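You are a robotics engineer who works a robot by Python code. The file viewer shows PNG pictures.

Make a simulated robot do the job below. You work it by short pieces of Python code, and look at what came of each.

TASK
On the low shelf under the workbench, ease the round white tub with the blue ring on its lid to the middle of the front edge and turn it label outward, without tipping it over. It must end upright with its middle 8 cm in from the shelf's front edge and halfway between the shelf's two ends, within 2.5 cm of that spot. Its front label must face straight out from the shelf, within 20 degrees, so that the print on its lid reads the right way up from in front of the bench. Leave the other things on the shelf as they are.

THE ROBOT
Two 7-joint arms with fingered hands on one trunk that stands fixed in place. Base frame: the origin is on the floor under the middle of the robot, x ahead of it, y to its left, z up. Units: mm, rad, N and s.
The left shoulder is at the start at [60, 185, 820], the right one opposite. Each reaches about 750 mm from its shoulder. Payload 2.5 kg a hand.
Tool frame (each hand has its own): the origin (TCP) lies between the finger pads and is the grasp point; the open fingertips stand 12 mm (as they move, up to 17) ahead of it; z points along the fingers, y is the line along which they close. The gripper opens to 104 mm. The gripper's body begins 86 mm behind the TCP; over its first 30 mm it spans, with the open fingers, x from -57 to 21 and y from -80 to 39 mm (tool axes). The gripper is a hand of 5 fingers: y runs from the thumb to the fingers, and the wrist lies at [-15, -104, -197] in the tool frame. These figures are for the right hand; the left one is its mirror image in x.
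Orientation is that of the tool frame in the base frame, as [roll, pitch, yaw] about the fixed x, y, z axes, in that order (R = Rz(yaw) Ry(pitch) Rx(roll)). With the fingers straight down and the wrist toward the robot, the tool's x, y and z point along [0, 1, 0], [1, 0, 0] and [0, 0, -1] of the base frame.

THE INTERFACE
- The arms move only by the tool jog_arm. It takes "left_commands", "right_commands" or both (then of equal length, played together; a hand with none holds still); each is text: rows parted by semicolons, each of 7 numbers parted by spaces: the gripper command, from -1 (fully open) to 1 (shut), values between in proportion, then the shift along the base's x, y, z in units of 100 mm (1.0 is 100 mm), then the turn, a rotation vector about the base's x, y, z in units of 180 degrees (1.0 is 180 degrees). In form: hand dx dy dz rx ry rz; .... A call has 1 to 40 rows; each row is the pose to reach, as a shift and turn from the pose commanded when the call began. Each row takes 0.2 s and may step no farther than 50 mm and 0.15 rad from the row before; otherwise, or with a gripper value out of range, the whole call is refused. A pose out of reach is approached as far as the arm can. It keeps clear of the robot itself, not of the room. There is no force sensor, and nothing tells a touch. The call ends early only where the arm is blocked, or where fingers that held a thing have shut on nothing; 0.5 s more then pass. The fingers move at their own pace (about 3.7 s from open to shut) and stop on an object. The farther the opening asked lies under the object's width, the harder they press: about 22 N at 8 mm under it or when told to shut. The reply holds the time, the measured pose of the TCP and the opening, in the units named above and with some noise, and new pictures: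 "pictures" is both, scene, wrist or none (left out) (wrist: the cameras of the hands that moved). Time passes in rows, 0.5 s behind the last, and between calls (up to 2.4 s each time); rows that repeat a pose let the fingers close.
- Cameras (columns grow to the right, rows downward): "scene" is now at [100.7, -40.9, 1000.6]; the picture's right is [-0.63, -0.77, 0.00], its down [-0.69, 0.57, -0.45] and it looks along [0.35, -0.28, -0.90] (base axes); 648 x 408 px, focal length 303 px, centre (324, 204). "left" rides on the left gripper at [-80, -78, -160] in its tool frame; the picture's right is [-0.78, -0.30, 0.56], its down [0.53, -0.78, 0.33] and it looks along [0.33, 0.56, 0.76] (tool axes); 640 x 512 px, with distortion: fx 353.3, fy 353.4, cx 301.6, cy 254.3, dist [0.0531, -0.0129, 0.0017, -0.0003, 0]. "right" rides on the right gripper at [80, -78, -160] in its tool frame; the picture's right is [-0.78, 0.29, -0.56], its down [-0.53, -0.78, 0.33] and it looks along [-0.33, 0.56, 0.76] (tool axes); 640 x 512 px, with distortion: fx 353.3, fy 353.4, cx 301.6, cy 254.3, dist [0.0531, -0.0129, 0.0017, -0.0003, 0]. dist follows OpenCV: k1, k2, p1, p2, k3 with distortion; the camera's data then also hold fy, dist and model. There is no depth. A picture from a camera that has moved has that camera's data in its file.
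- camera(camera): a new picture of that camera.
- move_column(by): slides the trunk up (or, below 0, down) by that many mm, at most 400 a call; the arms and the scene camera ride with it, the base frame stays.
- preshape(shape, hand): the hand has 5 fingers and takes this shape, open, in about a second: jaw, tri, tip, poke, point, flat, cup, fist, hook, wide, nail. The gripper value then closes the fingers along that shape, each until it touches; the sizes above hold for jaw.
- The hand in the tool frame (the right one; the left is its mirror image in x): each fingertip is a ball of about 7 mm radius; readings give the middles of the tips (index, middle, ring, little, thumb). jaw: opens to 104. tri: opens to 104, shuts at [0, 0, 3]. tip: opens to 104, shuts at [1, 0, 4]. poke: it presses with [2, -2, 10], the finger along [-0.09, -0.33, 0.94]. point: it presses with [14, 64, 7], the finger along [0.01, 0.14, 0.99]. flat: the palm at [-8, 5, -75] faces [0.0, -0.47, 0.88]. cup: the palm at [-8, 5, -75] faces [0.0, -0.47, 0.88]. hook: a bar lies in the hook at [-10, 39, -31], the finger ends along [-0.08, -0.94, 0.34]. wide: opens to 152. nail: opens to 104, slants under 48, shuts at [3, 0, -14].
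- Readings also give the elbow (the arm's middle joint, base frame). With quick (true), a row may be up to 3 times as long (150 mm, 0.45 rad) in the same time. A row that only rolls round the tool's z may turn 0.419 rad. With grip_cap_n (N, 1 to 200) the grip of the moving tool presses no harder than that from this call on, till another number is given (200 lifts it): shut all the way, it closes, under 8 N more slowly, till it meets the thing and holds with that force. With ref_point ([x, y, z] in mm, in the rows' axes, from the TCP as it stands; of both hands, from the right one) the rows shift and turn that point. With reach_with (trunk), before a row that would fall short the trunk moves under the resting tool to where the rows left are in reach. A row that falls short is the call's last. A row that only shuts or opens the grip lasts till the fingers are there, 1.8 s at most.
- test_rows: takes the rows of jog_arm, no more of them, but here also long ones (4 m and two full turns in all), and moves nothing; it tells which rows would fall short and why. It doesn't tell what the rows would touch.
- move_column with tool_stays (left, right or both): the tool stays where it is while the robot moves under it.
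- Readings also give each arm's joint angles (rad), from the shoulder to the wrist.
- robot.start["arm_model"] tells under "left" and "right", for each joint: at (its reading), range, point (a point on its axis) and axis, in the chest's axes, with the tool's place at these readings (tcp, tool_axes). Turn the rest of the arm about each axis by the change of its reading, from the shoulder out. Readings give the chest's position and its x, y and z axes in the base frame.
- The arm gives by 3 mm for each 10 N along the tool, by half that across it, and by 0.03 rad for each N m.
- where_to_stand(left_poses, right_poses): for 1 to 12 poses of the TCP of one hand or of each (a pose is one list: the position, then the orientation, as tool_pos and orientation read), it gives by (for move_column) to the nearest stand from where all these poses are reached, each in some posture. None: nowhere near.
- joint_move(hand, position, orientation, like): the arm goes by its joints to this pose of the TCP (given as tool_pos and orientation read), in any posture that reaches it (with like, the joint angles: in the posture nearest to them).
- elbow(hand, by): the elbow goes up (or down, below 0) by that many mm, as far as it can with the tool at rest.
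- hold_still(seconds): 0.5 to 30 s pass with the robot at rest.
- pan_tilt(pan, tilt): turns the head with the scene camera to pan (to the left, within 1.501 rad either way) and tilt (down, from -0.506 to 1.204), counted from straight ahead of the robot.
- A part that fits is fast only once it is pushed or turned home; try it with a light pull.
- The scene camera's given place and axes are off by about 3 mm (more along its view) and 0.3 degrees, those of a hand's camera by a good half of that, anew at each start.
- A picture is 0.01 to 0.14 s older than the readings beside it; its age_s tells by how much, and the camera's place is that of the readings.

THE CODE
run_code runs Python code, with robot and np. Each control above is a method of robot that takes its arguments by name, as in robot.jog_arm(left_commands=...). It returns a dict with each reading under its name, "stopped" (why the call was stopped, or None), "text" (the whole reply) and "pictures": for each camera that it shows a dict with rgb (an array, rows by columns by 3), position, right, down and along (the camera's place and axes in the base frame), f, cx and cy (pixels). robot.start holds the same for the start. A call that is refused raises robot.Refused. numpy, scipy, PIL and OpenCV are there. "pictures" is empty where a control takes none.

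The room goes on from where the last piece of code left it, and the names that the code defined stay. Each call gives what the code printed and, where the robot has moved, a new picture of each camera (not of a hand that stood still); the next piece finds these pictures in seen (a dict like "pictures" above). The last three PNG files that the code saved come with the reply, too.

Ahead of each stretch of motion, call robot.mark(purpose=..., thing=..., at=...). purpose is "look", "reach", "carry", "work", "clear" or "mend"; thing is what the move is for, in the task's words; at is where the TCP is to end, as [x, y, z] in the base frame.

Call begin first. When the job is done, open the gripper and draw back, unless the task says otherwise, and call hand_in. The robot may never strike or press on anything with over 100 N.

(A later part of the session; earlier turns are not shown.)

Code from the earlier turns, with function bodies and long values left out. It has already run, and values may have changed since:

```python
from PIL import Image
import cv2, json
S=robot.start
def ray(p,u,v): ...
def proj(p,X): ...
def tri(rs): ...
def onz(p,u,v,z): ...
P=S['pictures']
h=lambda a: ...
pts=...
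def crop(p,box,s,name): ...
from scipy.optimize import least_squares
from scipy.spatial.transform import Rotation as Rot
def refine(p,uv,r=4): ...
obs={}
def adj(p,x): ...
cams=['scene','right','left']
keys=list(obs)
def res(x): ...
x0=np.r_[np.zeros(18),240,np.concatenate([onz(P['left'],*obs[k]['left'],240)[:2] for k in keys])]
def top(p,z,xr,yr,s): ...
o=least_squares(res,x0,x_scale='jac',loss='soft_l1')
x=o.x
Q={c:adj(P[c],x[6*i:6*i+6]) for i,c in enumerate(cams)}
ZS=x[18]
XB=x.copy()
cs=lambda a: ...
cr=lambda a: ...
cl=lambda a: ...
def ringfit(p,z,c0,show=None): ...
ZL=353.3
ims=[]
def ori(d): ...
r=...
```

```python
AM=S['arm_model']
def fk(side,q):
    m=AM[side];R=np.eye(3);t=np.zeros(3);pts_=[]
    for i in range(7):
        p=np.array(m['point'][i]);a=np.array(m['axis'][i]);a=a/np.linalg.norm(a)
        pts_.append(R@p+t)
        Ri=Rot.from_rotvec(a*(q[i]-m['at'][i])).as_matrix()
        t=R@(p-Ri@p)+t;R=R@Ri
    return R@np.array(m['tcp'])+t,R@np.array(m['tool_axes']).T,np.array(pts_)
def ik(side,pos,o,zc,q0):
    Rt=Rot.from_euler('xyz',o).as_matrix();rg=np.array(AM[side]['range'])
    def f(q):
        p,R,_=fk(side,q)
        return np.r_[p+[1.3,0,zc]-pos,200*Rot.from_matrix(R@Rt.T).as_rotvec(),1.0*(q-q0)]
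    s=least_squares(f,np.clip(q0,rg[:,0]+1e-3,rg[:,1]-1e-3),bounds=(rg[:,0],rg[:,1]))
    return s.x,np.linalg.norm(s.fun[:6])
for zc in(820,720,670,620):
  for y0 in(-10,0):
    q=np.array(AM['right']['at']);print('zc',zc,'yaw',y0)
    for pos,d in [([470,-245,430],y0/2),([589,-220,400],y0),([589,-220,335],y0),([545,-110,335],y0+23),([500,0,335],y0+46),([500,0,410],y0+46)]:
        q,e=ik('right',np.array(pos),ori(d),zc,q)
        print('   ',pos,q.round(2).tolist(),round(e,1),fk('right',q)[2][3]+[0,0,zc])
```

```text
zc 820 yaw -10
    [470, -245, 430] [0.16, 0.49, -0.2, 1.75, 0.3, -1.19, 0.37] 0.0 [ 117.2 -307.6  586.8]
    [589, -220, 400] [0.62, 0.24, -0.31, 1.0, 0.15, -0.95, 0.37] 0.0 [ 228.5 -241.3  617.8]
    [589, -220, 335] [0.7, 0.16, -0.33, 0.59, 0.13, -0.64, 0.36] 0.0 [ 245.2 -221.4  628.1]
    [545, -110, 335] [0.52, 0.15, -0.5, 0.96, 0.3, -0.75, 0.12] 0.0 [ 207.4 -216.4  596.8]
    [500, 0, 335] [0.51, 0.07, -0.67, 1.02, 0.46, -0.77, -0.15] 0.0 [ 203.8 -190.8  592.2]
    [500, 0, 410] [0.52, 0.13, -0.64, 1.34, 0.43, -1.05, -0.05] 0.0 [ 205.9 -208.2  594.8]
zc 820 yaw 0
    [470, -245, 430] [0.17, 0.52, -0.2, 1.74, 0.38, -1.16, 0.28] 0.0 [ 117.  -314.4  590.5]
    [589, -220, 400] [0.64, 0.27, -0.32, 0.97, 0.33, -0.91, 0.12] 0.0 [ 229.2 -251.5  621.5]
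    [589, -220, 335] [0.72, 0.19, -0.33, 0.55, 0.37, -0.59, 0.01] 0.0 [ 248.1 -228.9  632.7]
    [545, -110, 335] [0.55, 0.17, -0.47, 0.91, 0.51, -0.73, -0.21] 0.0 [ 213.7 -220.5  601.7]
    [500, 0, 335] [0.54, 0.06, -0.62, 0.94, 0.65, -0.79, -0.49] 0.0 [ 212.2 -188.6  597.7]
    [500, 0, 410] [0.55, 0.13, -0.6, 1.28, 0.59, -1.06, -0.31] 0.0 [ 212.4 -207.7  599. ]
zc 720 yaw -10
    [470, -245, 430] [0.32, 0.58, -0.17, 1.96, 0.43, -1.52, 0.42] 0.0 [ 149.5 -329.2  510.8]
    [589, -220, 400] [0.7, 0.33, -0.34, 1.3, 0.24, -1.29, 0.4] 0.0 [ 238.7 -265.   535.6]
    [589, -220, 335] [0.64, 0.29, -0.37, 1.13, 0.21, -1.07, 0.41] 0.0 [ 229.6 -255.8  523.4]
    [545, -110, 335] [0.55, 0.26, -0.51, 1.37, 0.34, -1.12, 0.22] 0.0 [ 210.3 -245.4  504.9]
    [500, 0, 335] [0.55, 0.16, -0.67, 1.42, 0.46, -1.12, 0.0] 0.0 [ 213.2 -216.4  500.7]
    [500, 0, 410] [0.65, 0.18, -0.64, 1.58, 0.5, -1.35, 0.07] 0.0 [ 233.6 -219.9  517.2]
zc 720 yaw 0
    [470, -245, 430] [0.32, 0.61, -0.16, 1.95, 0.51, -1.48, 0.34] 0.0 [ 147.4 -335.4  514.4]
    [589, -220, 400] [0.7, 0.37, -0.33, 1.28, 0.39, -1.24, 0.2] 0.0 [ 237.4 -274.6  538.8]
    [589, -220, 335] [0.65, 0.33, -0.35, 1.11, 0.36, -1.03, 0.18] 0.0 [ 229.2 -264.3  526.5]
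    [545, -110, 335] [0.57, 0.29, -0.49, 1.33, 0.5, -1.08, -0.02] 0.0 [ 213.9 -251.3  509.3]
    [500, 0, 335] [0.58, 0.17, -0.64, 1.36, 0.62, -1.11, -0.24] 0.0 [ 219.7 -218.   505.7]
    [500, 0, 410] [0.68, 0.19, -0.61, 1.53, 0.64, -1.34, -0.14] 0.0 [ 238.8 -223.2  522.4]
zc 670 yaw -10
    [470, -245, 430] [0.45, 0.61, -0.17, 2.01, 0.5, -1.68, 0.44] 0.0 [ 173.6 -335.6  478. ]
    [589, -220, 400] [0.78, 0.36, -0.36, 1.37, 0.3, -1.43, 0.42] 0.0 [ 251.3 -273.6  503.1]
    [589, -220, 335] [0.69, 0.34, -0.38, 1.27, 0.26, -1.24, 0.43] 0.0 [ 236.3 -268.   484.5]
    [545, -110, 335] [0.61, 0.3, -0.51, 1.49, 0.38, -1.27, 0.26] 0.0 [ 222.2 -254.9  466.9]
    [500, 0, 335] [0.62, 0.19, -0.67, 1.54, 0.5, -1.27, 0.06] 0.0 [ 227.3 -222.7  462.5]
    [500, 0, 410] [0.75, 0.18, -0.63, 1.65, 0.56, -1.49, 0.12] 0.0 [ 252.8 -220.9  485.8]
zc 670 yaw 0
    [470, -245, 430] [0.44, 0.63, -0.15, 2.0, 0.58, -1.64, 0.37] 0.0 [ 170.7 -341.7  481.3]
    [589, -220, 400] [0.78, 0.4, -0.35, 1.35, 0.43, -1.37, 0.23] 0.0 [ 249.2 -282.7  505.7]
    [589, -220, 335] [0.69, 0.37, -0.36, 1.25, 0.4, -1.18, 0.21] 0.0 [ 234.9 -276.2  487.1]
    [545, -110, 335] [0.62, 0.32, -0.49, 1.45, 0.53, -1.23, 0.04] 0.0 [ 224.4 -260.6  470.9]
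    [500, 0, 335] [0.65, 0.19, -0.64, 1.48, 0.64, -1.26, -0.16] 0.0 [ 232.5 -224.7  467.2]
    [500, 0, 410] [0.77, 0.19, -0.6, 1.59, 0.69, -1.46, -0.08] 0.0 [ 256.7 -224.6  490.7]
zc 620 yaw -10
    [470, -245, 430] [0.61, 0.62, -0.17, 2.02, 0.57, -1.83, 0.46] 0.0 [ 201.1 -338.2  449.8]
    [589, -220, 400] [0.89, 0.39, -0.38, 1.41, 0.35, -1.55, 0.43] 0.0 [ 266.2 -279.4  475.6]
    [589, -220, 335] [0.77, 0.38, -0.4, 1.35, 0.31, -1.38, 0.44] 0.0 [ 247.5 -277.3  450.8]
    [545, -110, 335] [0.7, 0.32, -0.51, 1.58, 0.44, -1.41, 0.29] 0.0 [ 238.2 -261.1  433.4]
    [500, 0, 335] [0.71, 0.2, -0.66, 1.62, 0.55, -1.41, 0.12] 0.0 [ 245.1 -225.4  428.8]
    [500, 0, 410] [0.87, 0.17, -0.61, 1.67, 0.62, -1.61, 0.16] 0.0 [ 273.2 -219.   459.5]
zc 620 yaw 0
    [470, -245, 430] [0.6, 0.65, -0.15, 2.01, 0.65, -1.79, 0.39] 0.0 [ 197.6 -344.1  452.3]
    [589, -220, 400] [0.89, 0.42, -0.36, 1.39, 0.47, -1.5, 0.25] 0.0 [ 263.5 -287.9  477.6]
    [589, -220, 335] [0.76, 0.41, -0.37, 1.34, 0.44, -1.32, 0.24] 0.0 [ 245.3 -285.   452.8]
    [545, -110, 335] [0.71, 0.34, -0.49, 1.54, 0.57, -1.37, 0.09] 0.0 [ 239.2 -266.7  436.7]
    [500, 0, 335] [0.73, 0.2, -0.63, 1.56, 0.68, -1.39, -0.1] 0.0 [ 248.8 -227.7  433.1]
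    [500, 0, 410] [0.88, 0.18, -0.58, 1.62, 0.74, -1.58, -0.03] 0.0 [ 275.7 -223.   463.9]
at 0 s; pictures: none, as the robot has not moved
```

```python
cmd={'right':[np.array(S['right_tool_pos'],float),Rot.from_euler('xyz',ori(0))],'left':[np.array(S['left_tool_pos'],float),Rot.from_euler('xyz',ori(0))]}
def RY(d): return Rot.from_euler('xyz',ori(d))
def rows(side,L):
    p0,R0=cmd[side]
    return '; '.join(' '.join(f'{v:.5f}' for v in [g,*((np.array(p)-p0)/100),*((R*R0.inv()).as_rotvec()/np.pi)]) for g,p,R in L)
def ease(n):
    t=np.arange(1,n+1)/n;return t*t*(3-2*t)
def bez(C,s):
    C=[np.array(c,float) for c in C]
    while len(C)>1:C=[a*(1-s)+b*s for a,b in zip(C,C[1:])]
    return C[0]
def go(right=None,left=None,**kw):
    a={}
    if right:a['right_commands']=rows('right',right)
    if left:a['left_commands']=rows('left',left)
    r=robot.jog_arm(**a,**kw)
    for s,L in(('right',right),('left',left)):
        if L:cmd[s]=[np.array(L[-1][1],float),L[-1][2]]
    print(r['text']);return r
C0=np.array([589.2,-224.2]);Y0=-15
G=np.r_[C0,0]+RY(Y0).apply([7,0,0]);G[2]=0
pre=G+[0,0,385]
p0=cmd['right'][0];l0=cmd['left'][0]
Rr=[(-1,bez([p0,[540,-228,460],pre],s),RY(Y0*s)) for s in ease(13)]
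Ll=[(-1,l0+s*np.array([-10,110,0]),RY(0)) for s in ease(13)]
t=robot.test_rows(right_commands=rows('right',Rr),left_commands=rows('left',Ll));print(t['text'])
if 'every row is in reach' in t['text']:
    robot.mark(purpose='reach',thing='round white tub with the blue ring on its lid',at=(G+[0,0,332]).round(1).tolist())
    r=robot.preshape(shape='wide',hand='right')
    r=go(Rr,Ll)
```

```text
every row is in reach
left fingertips at the last pose, as now bent (base frame): [[421.0, 184.0, 564.0], [422.0, 201.0, 563.0], [423.0, 218.0, 567.0], [420.0, 233.0, 586.0], [304.0, 190.0, 565.0]]
right fingertips at the last pose, as now bent (base frame): [[648.0, -226.0, 384.0], [644.0, -242.0, 383.0], [640.0, -259.0, 387.0], [634.0, -273.0, 406.0], [533.0, -201.0, 385.0]]
clock: 4.5
left_tool_pos: [363.1, 189.8, 566.4]
left_orientation: [-3.139, -0.002, 1.57]
left_opening: 103.7
left_shape: jaw
left_fingertips: [[-6.4, 57.7, 2.9], [11.1, 59.5, 4.3], [28.2, 60.3, -0.6], [43.0, 56.6, -18.7], [-0.3, -59.4, 2.0]]
left_joint angles: [0.106, 0.316, -0.031, 2.496, 0.269, -1.915, 0.284]
left_elbow: [104.4, 270.1, 564.7]
right_tool_pos: [589.4, -215.8, 385.9]
right_orientation: [3.14, 0.005, 1.309]
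right_opening: 151.6
right_shape: wide
right_fingertips: [[6.5, 83.4, -14.0], [-11.0, 83.5, -12.8], [-27.7, 84.4, -16.8], [-46.5, 77.8, -38.7], [0.2, -84.1, -15.4]]
right_joint angles: [0.641, 0.232, -0.4, 0.953, 0.087, -0.932, 0.555]
right_elbow: [233.1, -239.0, 618.0]
left joints allow a turn about the tool's z of: [4.189, -0.175]
right joints allow a turn about the tool's z of: [0.698, -0.873]
trunk travel left (down, up): [-375.0, 475.0]
chest position: [2.8, 0.4, 820.4]
chest axes: [[1.0, 0.0, -0.0033], [0.0, 1.0, 0.0], [0.0033, 0.0, 1.0]]
head pan, tilt: [-0.684, 1.107]
at 5 s; pictures: scene, right, left
```

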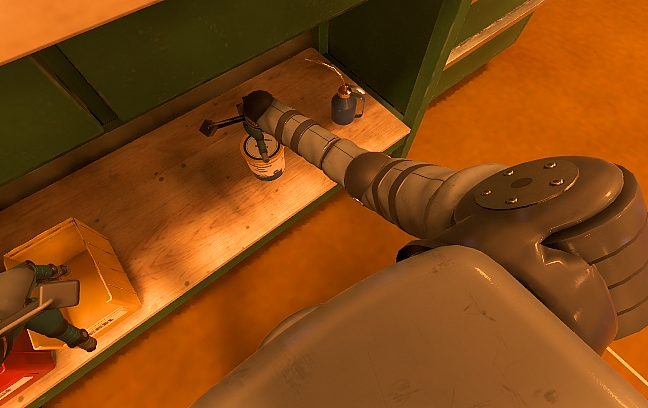

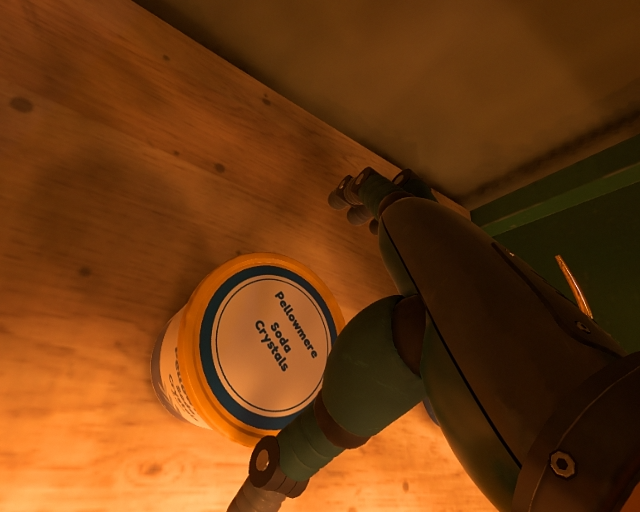

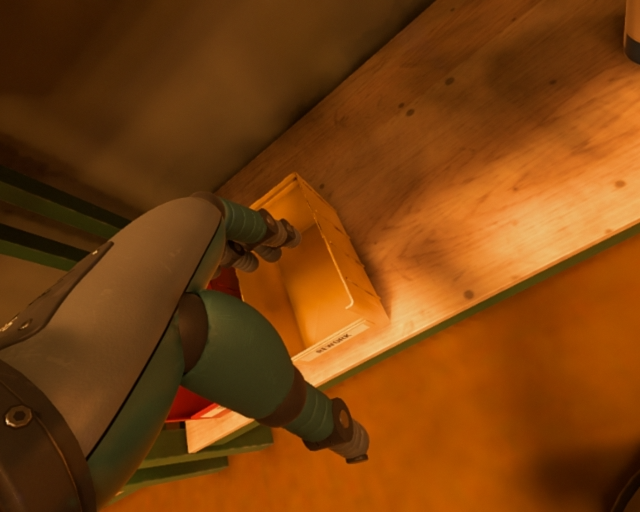

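```python
def axes(p):return np.stack([p['right'],p['down'],p['along']],1)
def fix(c,p):
    i=cams.index(c);M=axes(p)@axes(P[c]).T
    return adj(p,np.r_[M@XB[6*i:6*i+3],M@XB[6*i+3:6*i+6]])
P1=dict(seen);Q1={c:fix(c,P1[c]) for c in cams}
for z in(345,349,353,357):
    print(z,ringfit(Q1['right'],z,(590,-224))[0],ringfit(Q['right'],z,(590,-224))[0],ringfit(Q['left'],z,(590,-224))[0])
for k,a in dict(A=(21,104),G=(85,271),H=(219,167),K=(176,153),J=(166,58)).items():
    a=refine(P1['right'],a,14 if k=='A' else 8)
    print(k,tri([ray(Q1['right'],*a)]+[ray(Q[c],*b) for c,b in obs[k].items()]))
print('LF',onz(Q1['left'],188,452,ZS),'RF',onz(Q1['scene'],410.5,130,ZS))
Image.fromarray(top(Q1['right'],353,(500,680),(-314,-134),.2)).save('a.png')
```

```text
345 [ 589.5 -229.2   47.4] [ 597.  -225.    46.2] [ 595.3 -228.7   46.2]
349 [ 588.5 -226.9   46.5] [ 593.2 -224.6   45.7] [ 592.3 -226.2   45.7]
353 [ 587.4 -224.7   45.6] [ 589.5 -224.1   45.2] [ 589.1 -223.9   45.2]
357 [ 586.3 -222.5   44.7] [ 585.7 -223.6   44.6] [ 586.  -221.5   44.7]
A (array([753.4, -32.2, 245.2]), [0.7, 0.6, 0.7, 0.1])
G (array([ 634.3, -113.3,  246.3]), [0.6, 0.4, 0.6, 0.5])
H (array([ 781.1, -192. ,  243.5]), [0.3, 0.2, 0.2, 0.0])
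K (array([ 774.6, -147.7,  243.9]), [0.3, 0.3, 0.1])
J (array([ 886.2, -111. ,  243.3]), [0.5, 0.3, 0.2])
LF [423.9 652.8 243.3] RF [ 421.6 -655.9  243.3]
at 5 s; pictures: a.png
```

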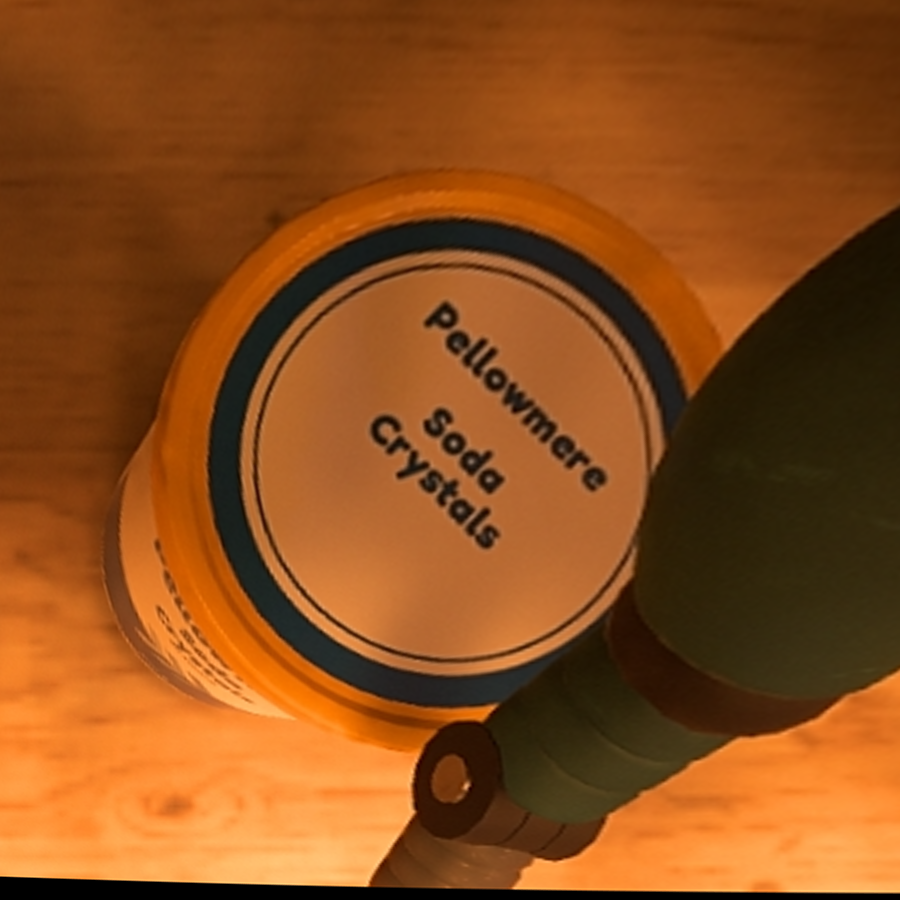

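```python
gv=lambda w:1-w/76
G=np.array([590.2,-218.0,333.0]);p0=cmd['right'][0].copy()
robot.mark(purpose='reach',thing='round white tub with the blue ring on its lid',at=G.tolist())
L=[(gv(w),p0+s*(G-p0),RY(Y0)) for s,w in zip(ease(6),[152,152,148,144,140,134])]
L+=[(gv(100),G,RY(Y0))]
r=go(L,grip_cap_n=18)
```

```text
clock: 7.6
left_tool_pos: [363.2, 189.8, 566.4]
left_orientation: [-3.139, -0.002, 1.57]
left_opening: 103.7
left_shape: jaw
left_fingertips: [[-6.4, 57.7, 2.9], [11.1, 59.5, 4.3], [28.2, 60.3, -0.6], [43.0, 56.6, -18.7], [-0.3, -59.4, 2.0]]
left_joint angles: [0.106, 0.316, -0.031, 2.496, 0.269, -1.915, 0.284]
left_elbow: [104.4, 270.1, 564.7]
right_tool_pos: [590.3, -217.0, 334.3]
right_orientation: [-3.141, 0.005, 1.309]
right_opening: 127.1
right_shape: wide
right_fingertips: [[5.9, 67.6, -3.6], [-11.1, 69.8, -4.1], [-27.3, 65.4, -2.9], [-43.4, 64.3, -24.4], [0.0, -65.5, -3.8]]
right_joint angles: [0.693, 0.164, -0.41, 0.635, 0.045, -0.688, 0.574]
right_elbow: [244.1, -219.4, 626.6]
right joints allow a turn about the tool's z of: [0.349, -0.349]
trunk travel left (down, up): [-375.0, 475.0]
chest position: [2.8, 0.5, 820.4]
chest axes: [[1.0, 0.0, -0.0033], [0.0, 1.0, -0.0001], [0.0033, 0.0001, 1.0]]
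head pan, tilt: [-0.684, 1.107]
at 8 s; pictures: scene, right
```

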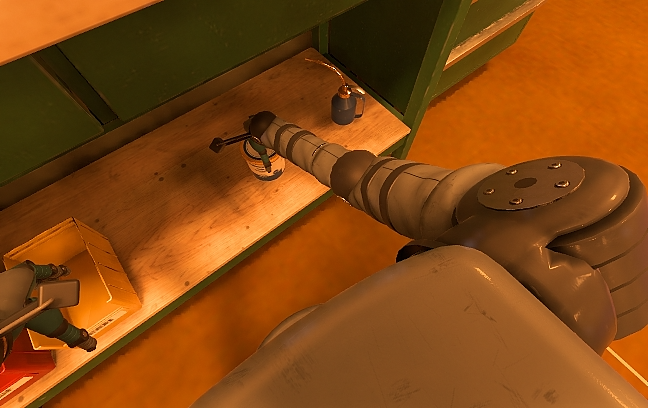

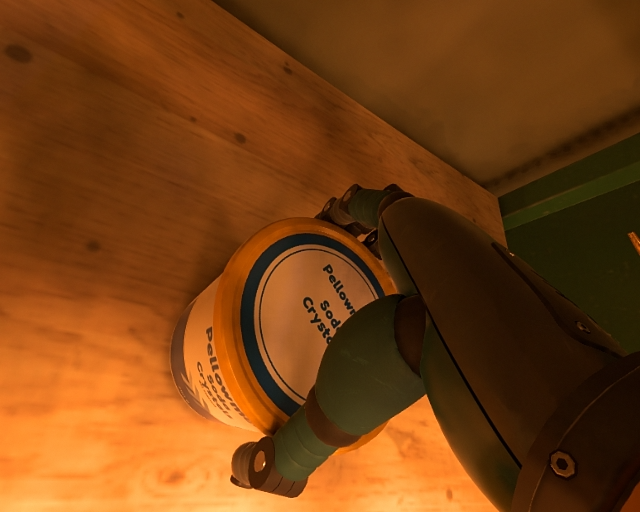

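```python
def circ(c,r,n=np.array([0,0,1.])):
    n=n/np.linalg.norm(n);a=np.cross([0,1,0],n);a/=np.linalg.norm(a);b=np.cross(n,a)
    t=np.radians(np.arange(0,360,3));return np.array(c)+r*(np.outer(np.cos(t),a)+np.outer(np.sin(t),b))
def over(p,curves,box,s,name,gam=1):
    im=Image.fromarray((255*(p['rgb']/255)**gam).astype(np.uint8)).crop(box);im=np.array(im.resize((im.width*s,im.height*s),Image.BICUBIC))
    for X in curves:
        for u,v in (proj(p,X)+.5-box[:2])*s: cv2.circle(im,(int(u),int(v)),1,(0,255,255),-1)
    Image.fromarray(im).save(name)
r2=robot.camera(camera='right');print(r2['text'])
Q2={'right':fix('right',r2['pictures']['right']),'scene':fix('scene',seen['scene'])}
cv=[circ([587,-223.3,355.5],45),circ([587,-223.3,355.5],57),circ([587,-223.3,245],47)]
over(Q1['right'],cv,(130,170,430,512),3,'a.png',.7)
over(Q2['right'],cv,(130,170,430,512),3,'b.png',.7)
over(Q2['scene'],cv,(215,105,305,195),9,'c.png',.7)
```

```text
taken
at 8 s; pictures: a.png, b.png, c.png
```

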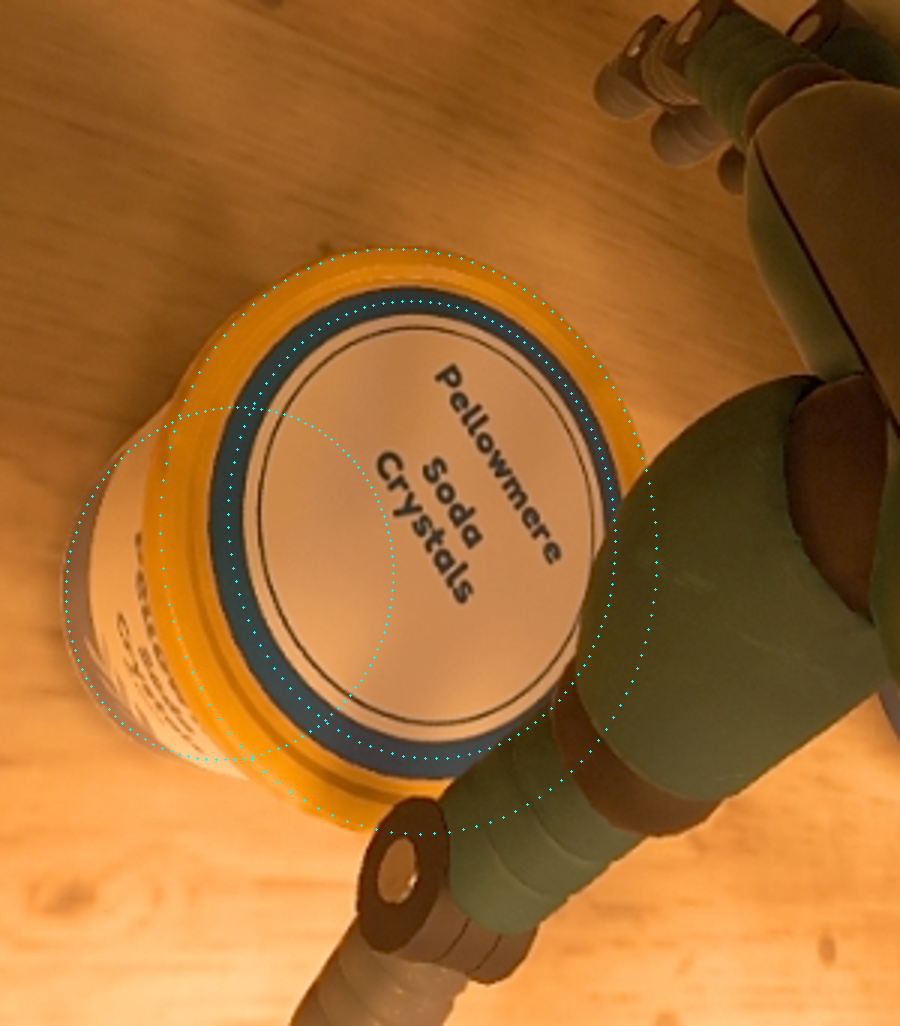

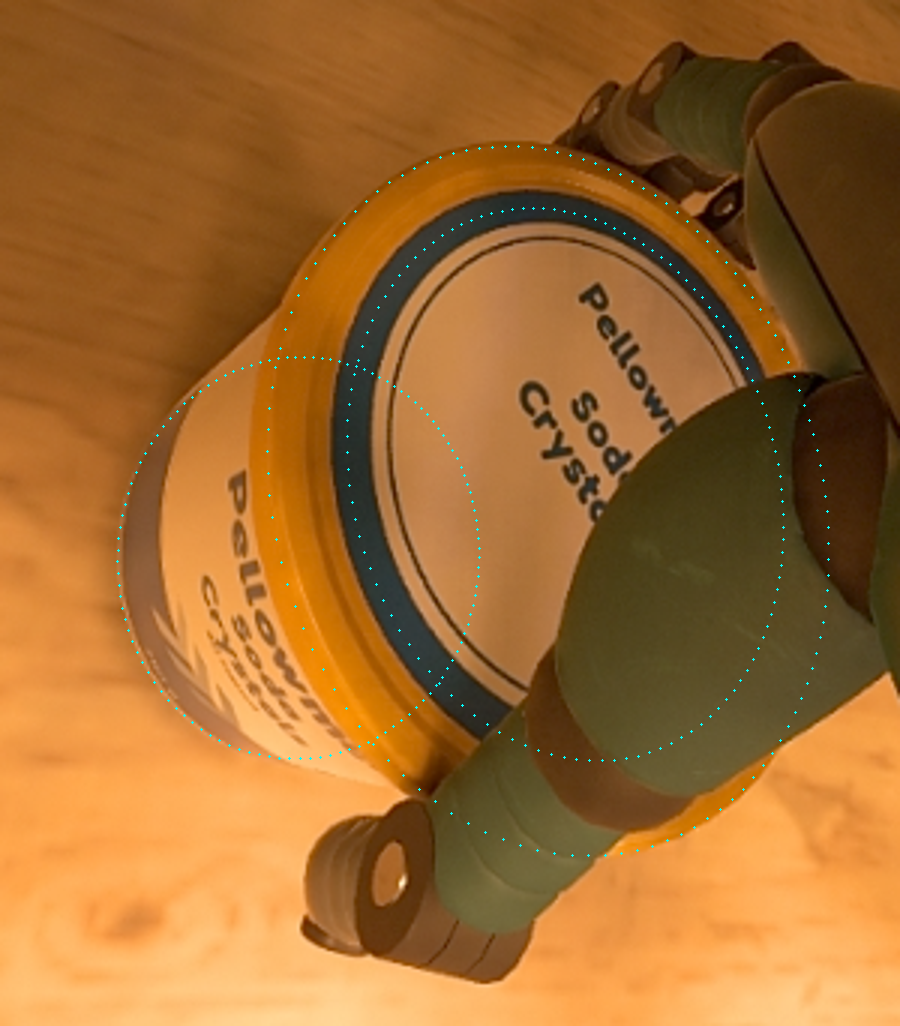

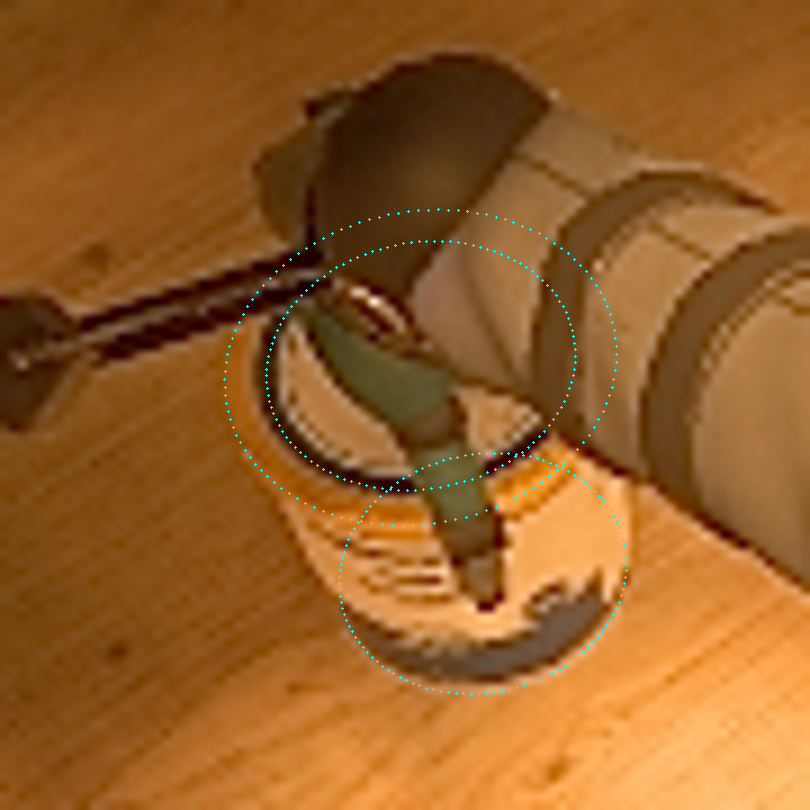

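```python
E=np.array([498.5,5.0,334.0]);TURN=45.2
def path(s,dz=1.0):
    p=G+s*(E-G);p[2]=G[2]+dz;return (gv(100),p,RY(Y0+TURN*s))
t=robot.test_rows(right_commands=rows('right',[path(s) for s in ease(20)]));print(t['text'])
robot.mark(purpose='carry',thing='round white tub with the blue ring on its lid',at=E.tolist())
r=go([path(.18*s) for s in ease(6)])
```

```text
every row is in reach
right fingertips at the last pose, as now bent (base frame): [[553.0, 45.0, 340.0], [564.0, 32.0, 340.0], [568.0, 16.0, 339.0], [575.0, 1.0, 360.0], [441.0, -27.0, 340.0]]
clock: 9.4
left_tool_pos: [363.0, 189.9, 566.5]
left_orientation: [-3.139, -0.002, 1.57]
left_opening: 103.7
left_shape: jaw
left_fingertips: [[-6.4, 57.7, 2.9], [11.1, 59.5, 4.3], [28.2, 60.3, -0.6], [43.0, 56.6, -18.7], [-0.3, -59.4, 2.0]]
left_joint angles: [0.106, 0.316, -0.031, 2.496, 0.269, -1.915, 0.284]
left_elbow: [104.4, 270.1, 564.7]
right_tool_pos: [573.4, -177.7, 337.3]
right_orientation: [-3.138, 0.003, 1.454]
right_opening: 116.3
right_shape: wide
right_fingertips: [[6.4, 64.4, -0.9], [-11.7, 62.4, 0.9], [-28.1, 62.9, -1.8], [-43.8, 59.9, -20.9], [0.9, -58.9, 0.6]]
right_joint angles: [0.597, 0.171, -0.445, 0.834, 0.103, -0.754, 0.469]
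right_elbow: [225.2, -223.7, 608.8]
right joints allow a turn about the tool's z of: [0.698, -0.524]
trunk travel left (down, up): [-375.0, 475.0]
chest position: [2.3, 0.5, 820.5]
chest axes: [[1.0, -0.0001, -0.0026], [0.0001, 1.0, -0.0002], [0.0026, 0.0002, 1.0]]
head pan, tilt: [-0.684, 1.107]
at 9 s; pictures: scene, right
```

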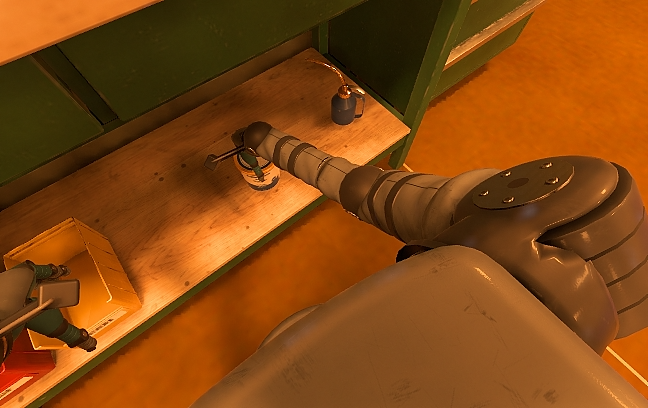

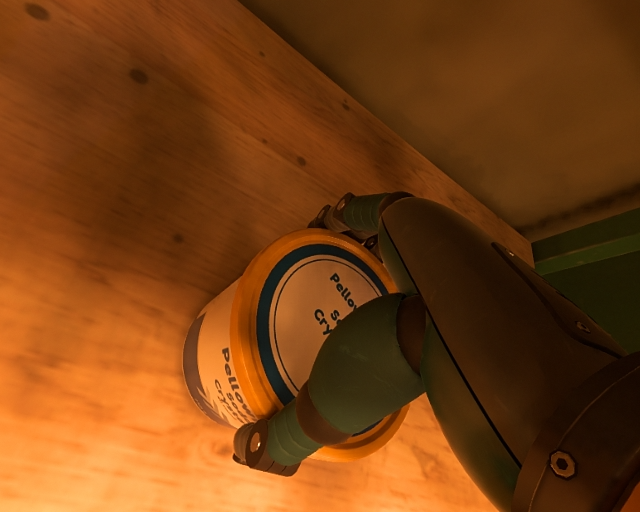

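```python
Q3={c:fix(c,seen[c]) for c in('right','scene')};r3=r
f,im=ringfit(Q3['right'],355.5,(572,-192));print(f)
Image.fromarray(top(Q3['right'],355.5,(480,660),(-280,-100),.2)).save('a.png')
Rt=Rot.from_euler('xyz',r['right_orientation'])
print('lid centre in tool',Rt.inv().apply(np.r_[f[:2],355.5]-r['right_tool_pos']))
cv=[circ([*f[:2],355.5],45),circ([*f[:2],355.5],57),circ([*f[:2],245],47)]
over(Q3['right'],cv,(150,170,450,512),3,'b.png',.7)
over(Q3['scene'],cv,(210,110,300,200),9,'c.png',.7)
```

```text
[ 571.6 -194.2   44.7]
lid centre in tool [-16.6   0.1 -18.2]
at 9 s; pictures: a.png, b.png, c.png
```

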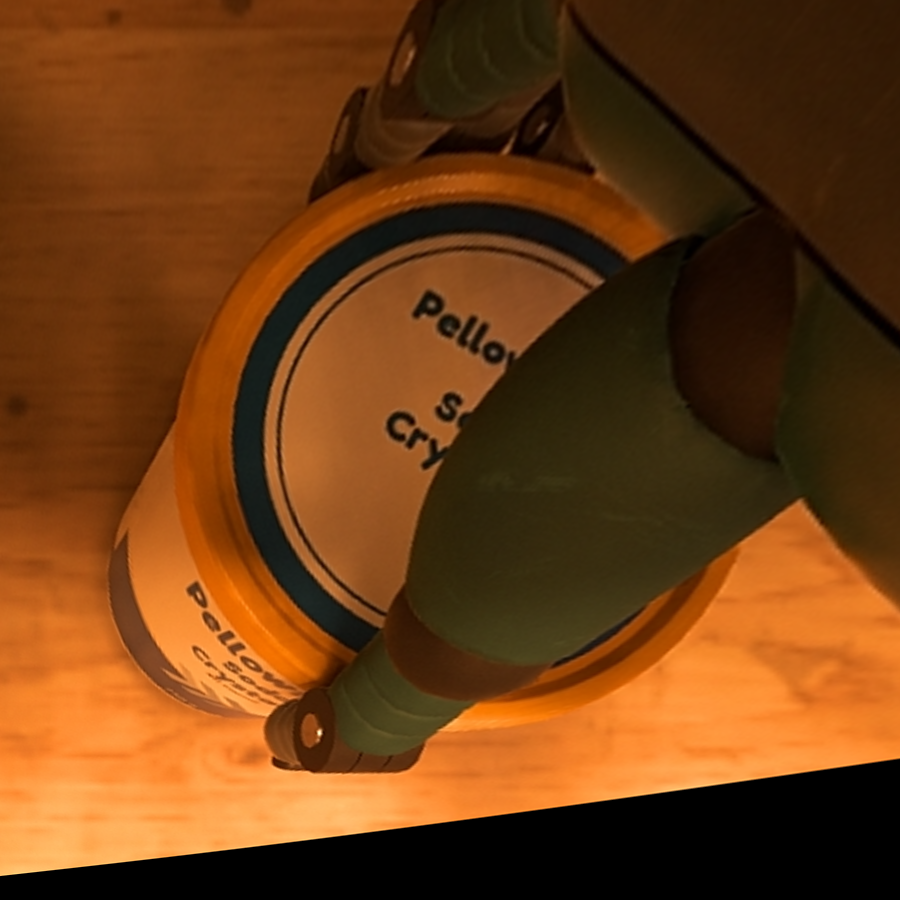

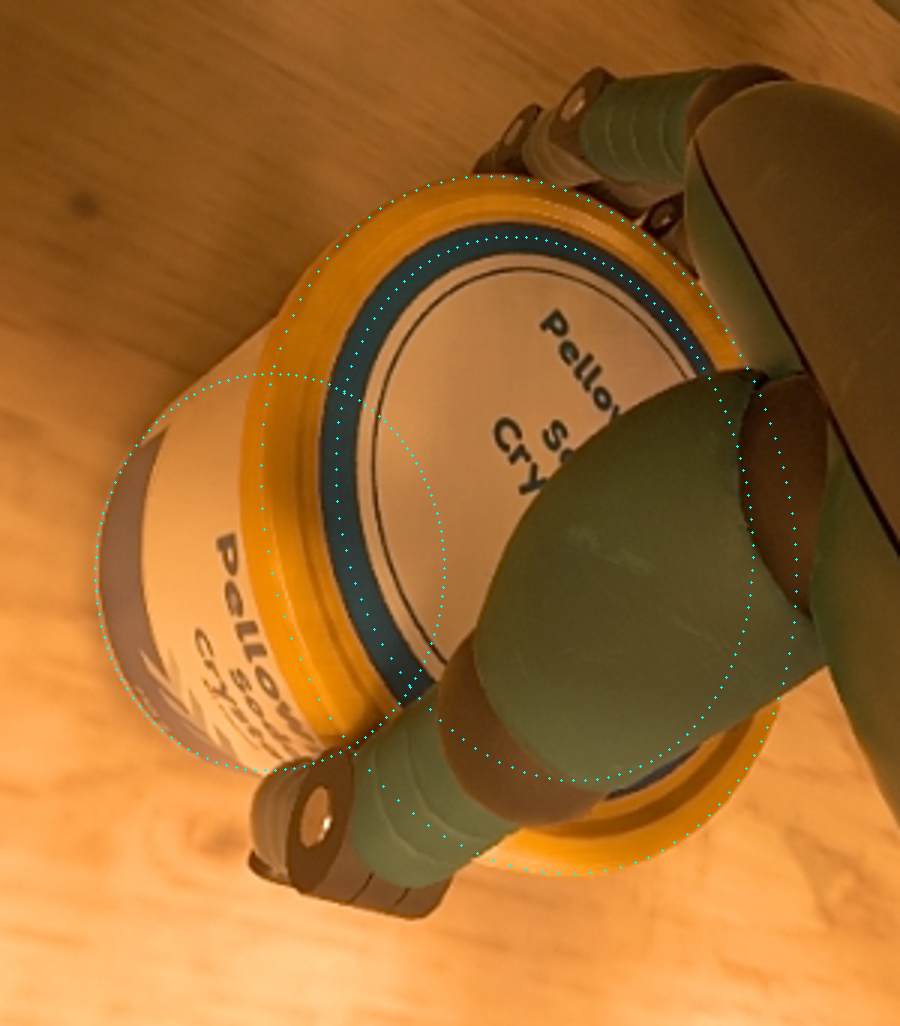

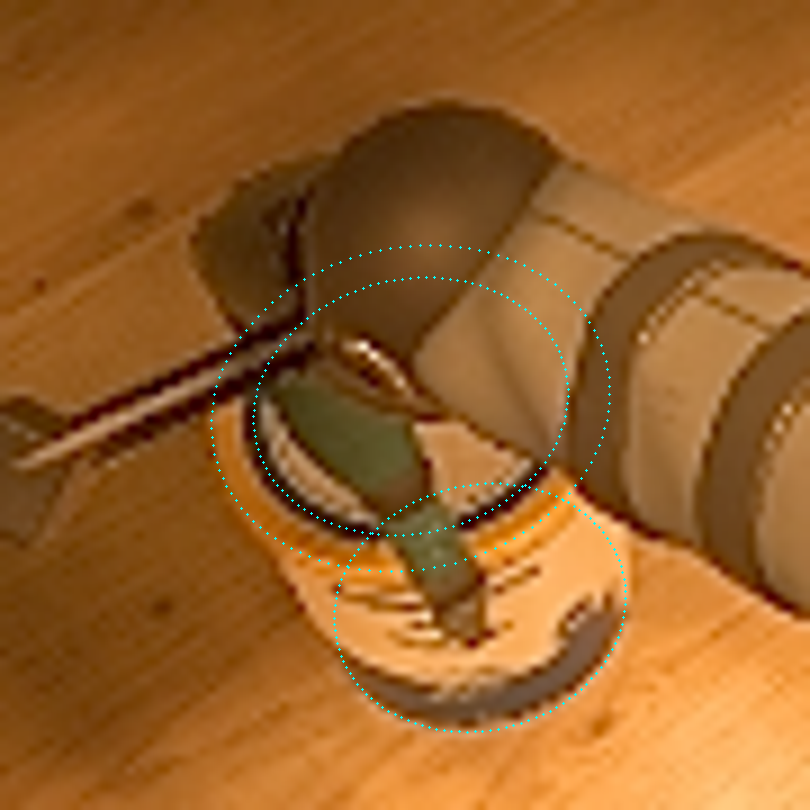

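```python
def lidimg(p,c): return top(p,355.5,(c[0]-36,c[0]+36),(c[1]-36,c[1]+36),.3)[:240,:240,0].astype(np.float32)
f1=ringfit(Q1['right'],355.5,(587,-223))[0]
def hp(g): return cv2.GaussianBlur(g,(0,0),2)/(cv2.GaussianBlur(g,(0,0),8)+1)-1
ref=hp(lidimg(Q1['right'],f1))
def heading(p,c):
    g=lidimg(p,c);yy,xx=np.mgrid[:240,:240]
    m=cv2.morphologyEx(g,cv2.MORPH_CLOSE,np.ones((19,19)));m=(m>.62*np.percentile(m,95)).astype(np.uint8)
    m=(cv2.erode(m,np.ones((17,17)))>0)&(np.hypot(xx-120,yy-120)<112)
    a=hp(g)[m];sc=[]
    A=np.arange(-10,80,.5)
    for d in A:
        b=cv2.warpAffine(ref,cv2.getRotationMatrix2D((120,120),d,1),(240,240))[m];sc.append(np.corrcoef(a,b)[0,1])
    i=np.argmax(sc);return A[i]-TURN,sc[i]
hd,sc=heading(Q3['right'],f);print('heading',hd,sc)
GOAL=np.array([500,-1.])
def plan(c,hd,yaw,z):
    p0=cmd['right'][0].copy();off=np.r_[p0[:2]-c[:2],0]
    def fn(s):
        p=np.r_[c[:2]+s*(GOAL-c[:2]),z]+Rot.from_euler('z',-hd*s,degrees=True).apply(off)
        return (gv(100),p,RY(yaw-hd*s))
    return fn
yaw=Y0+TURN*.18
assert -40<hd<-25
fn=plan(f,hd,yaw,335.5);print(fn(1)[1])
robot.mark(purpose='carry',thing='round white tub with the blue ring on its lid',at=fn(1)[1].round(1).tolist())
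r=go([fn(.35*s) for s in ease(8)]);yaw-=hd*.35
def state(r,guess):
    q=fix('right',r['pictures']['right']) if r['pictures'] else fix('right',robot.camera(camera='right')['pictures']['right'])
    f=ringfit(q,355.5,guess)[0];f=ringfit(q,355.5,f[:2])[0]
    hd=heading(q,f)
    print('centre',f,'heading',hd,'in tool',Rot.from_euler('xyz',r['right_orientation']).inv().apply(np.r_[f[:2],355.5]-r['right_tool_pos']))
    over(q,[circ([*f[:2],355.5],45),circ([*f[:2],355.5],57),circ([*f[:2],245],47)],(130,170,450,512),3,'b.png',.7)
    return f,hd[0]
f,hd=state(r,f[:2]+.35*(GOAL-f[:2]))
```

```text
heading -32.2 0.9539277162892302
[493.1  13.9 335.5]
clock: 11.5
left_tool_pos: [363.2, 189.9, 566.3]
left_orientation: [-3.139, -0.002, 1.57]
left_opening: 103.7
left_shape: jaw
left_fingertips: [[-6.4, 57.7, 2.9], [11.1, 59.5, 4.3], [28.2, 60.3, -0.6], [43.0, 56.6, -18.7], [-0.3, -59.4, 2.0]]
left_joint angles: [0.106, 0.316, -0.031, 2.496, 0.269, -1.915, 0.284]
left_elbow: [104.4, 270.1, 564.7]
right_tool_pos: [544.2, -108.7, 338.4]
right_orientation: [-3.138, -0.001, 1.65]
right_opening: 113.8
right_shape: wide
right_fingertips: [[6.3, 62.7, -0.5], [-11.0, 61.6, 1.2], [-28.1, 62.9, -1.8], [-43.4, 58.2, -21.0], [0.3, -59.4, 1.0]]
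right_joint angles: [0.501, 0.143, -0.517, 1.028, 0.129, -0.815, 0.382]
right_elbow: [203.8, -215.4, 591.7]
right joints allow a turn about the tool's z of: [1.047, -0.873]
trunk travel left (down, up): [-375.0, 475.0]
chest position: [2.4, 0.6, 820.4]
chest axes: [[1.0, -0.0001, -0.0028], [0.0001, 1.0, -0.0003], [0.0028, 0.0003, 1.0]]
head pan, tilt: [-0.684, 1.107]
centre [ 546.6 -127.    45.7] heading (np.float64(-21.200000000000003), np.float64(0.9067564820762696)) in tool [-18.4   0.9 -17.1]
at 11 s; pictures: scene, right, b.png
```

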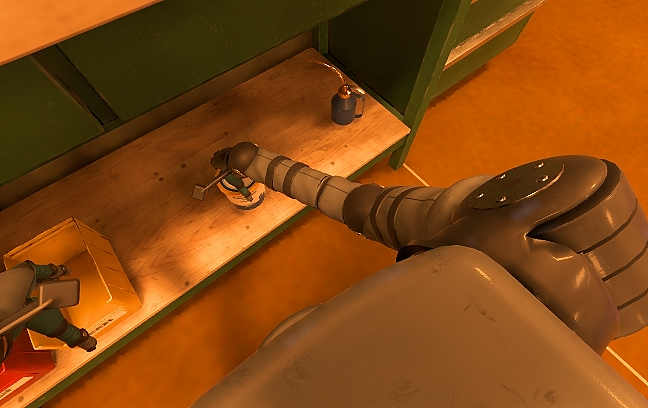

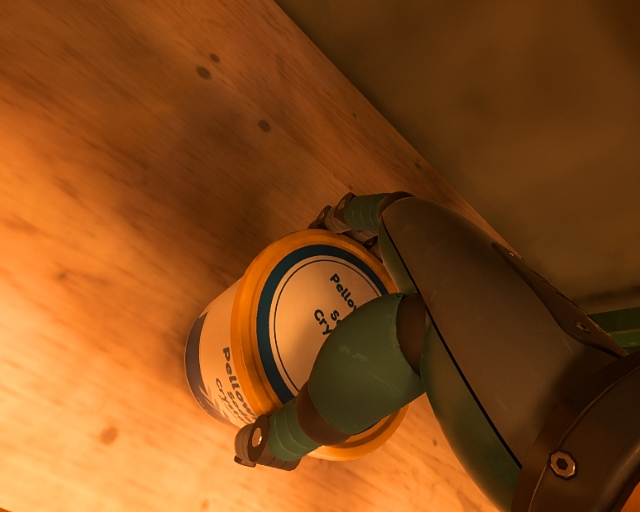

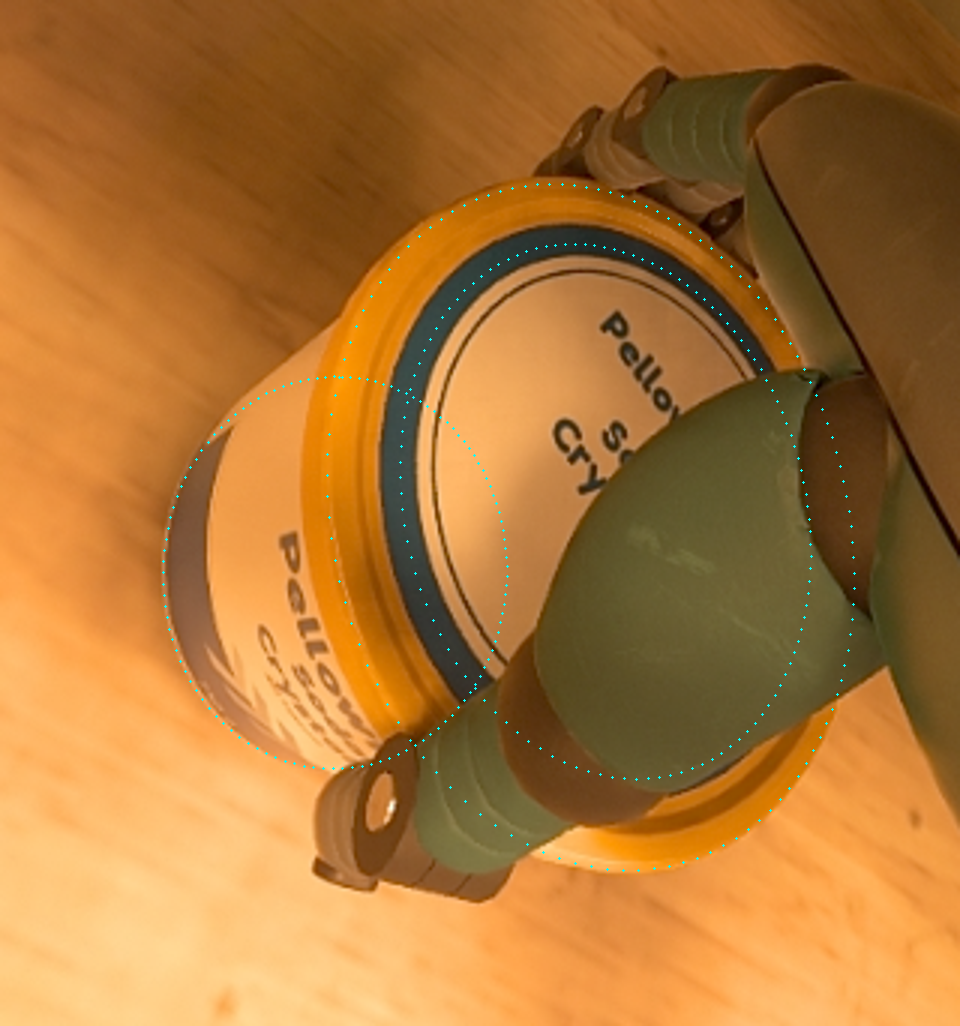

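```python
fn=plan(f+[0,1,0],hd,yaw,335.0)
L=[fn(s) for s in ease(13)]
L[-2][1][2]=334.5;L[-1][1][2]=334.0
robot.mark(purpose='carry',thing='round white tub with the blue ring on its lid',at=L[-1][1].round(1).tolist())
r=go(L);yaw-=hd
f,hd=state(r,GOAL)
q=fix('right',robot.camera(camera='right')['pictures']['right'])
Image.fromarray(top(q,ZS,(380,680),(-150,150),.4)).save('a.png')
pl=robot.camera(camera='left')['pictures']['left'];Image.fromarray(pl['rgb']).save('c.png')
print(ringfit(fix('left',pl),355.5,GOAL)[0])
```

```text
clock: 14.3
left_tool_pos: [363.0, 190.0, 566.4]
left_orientation: [-3.139, 0.0, 1.571]
left_opening: 103.7
left_shape: jaw
left_fingertips: [[-6.4, 57.7, 2.9], [11.1, 59.5, 4.3], [28.2, 60.3, -0.6], [43.0, 56.6, -18.7], [-0.3, -59.4, 2.0]]
left_joint angles: [0.106, 0.316, -0.031, 2.494, 0.267, -1.913, 0.284]
left_elbow: [104.4, 270.1, 564.7]
right_tool_pos: [492.3, 13.5, 340.1]
right_orientation: [-3.137, -0.001, 2.022]
right_opening: 110.5
right_shape: wide
right_fingertips: [[5.2, 65.3, -0.4], [-11.1, 60.1, 2.8], [-27.8, 63.2, -0.6], [-43.6, 58.3, -20.2], [0.5, -60.6, 1.3]]
right_joint angles: [0.456, 0.033, -0.689, 1.114, 0.192, -0.827, 0.192]
right_elbow: [191.4, -183.8, 586.4]
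right joints allow a turn about the tool's z of: [0.349, -0.873]
trunk travel left (down, up): [-375.0, 475.0]
chest position: [2.1, 0.8, 819.1]
chest axes: [[1.0, -0.0002, -0.002], [0.0002, 1.0, -0.0005], [0.002, 0.0005, 1.0]]
head pan, tilt: [-0.684, 1.107]
centre [501.   -2.9  45.8] heading (np.float64(-1.2000000000000028), np.float64(0.9238300166163829)) in tool [-18.5   0.6 -15.4]
[499.4  -2.9  45.3]
at 14 s; pictures: scene, right, b.png, a.png, c.png
```

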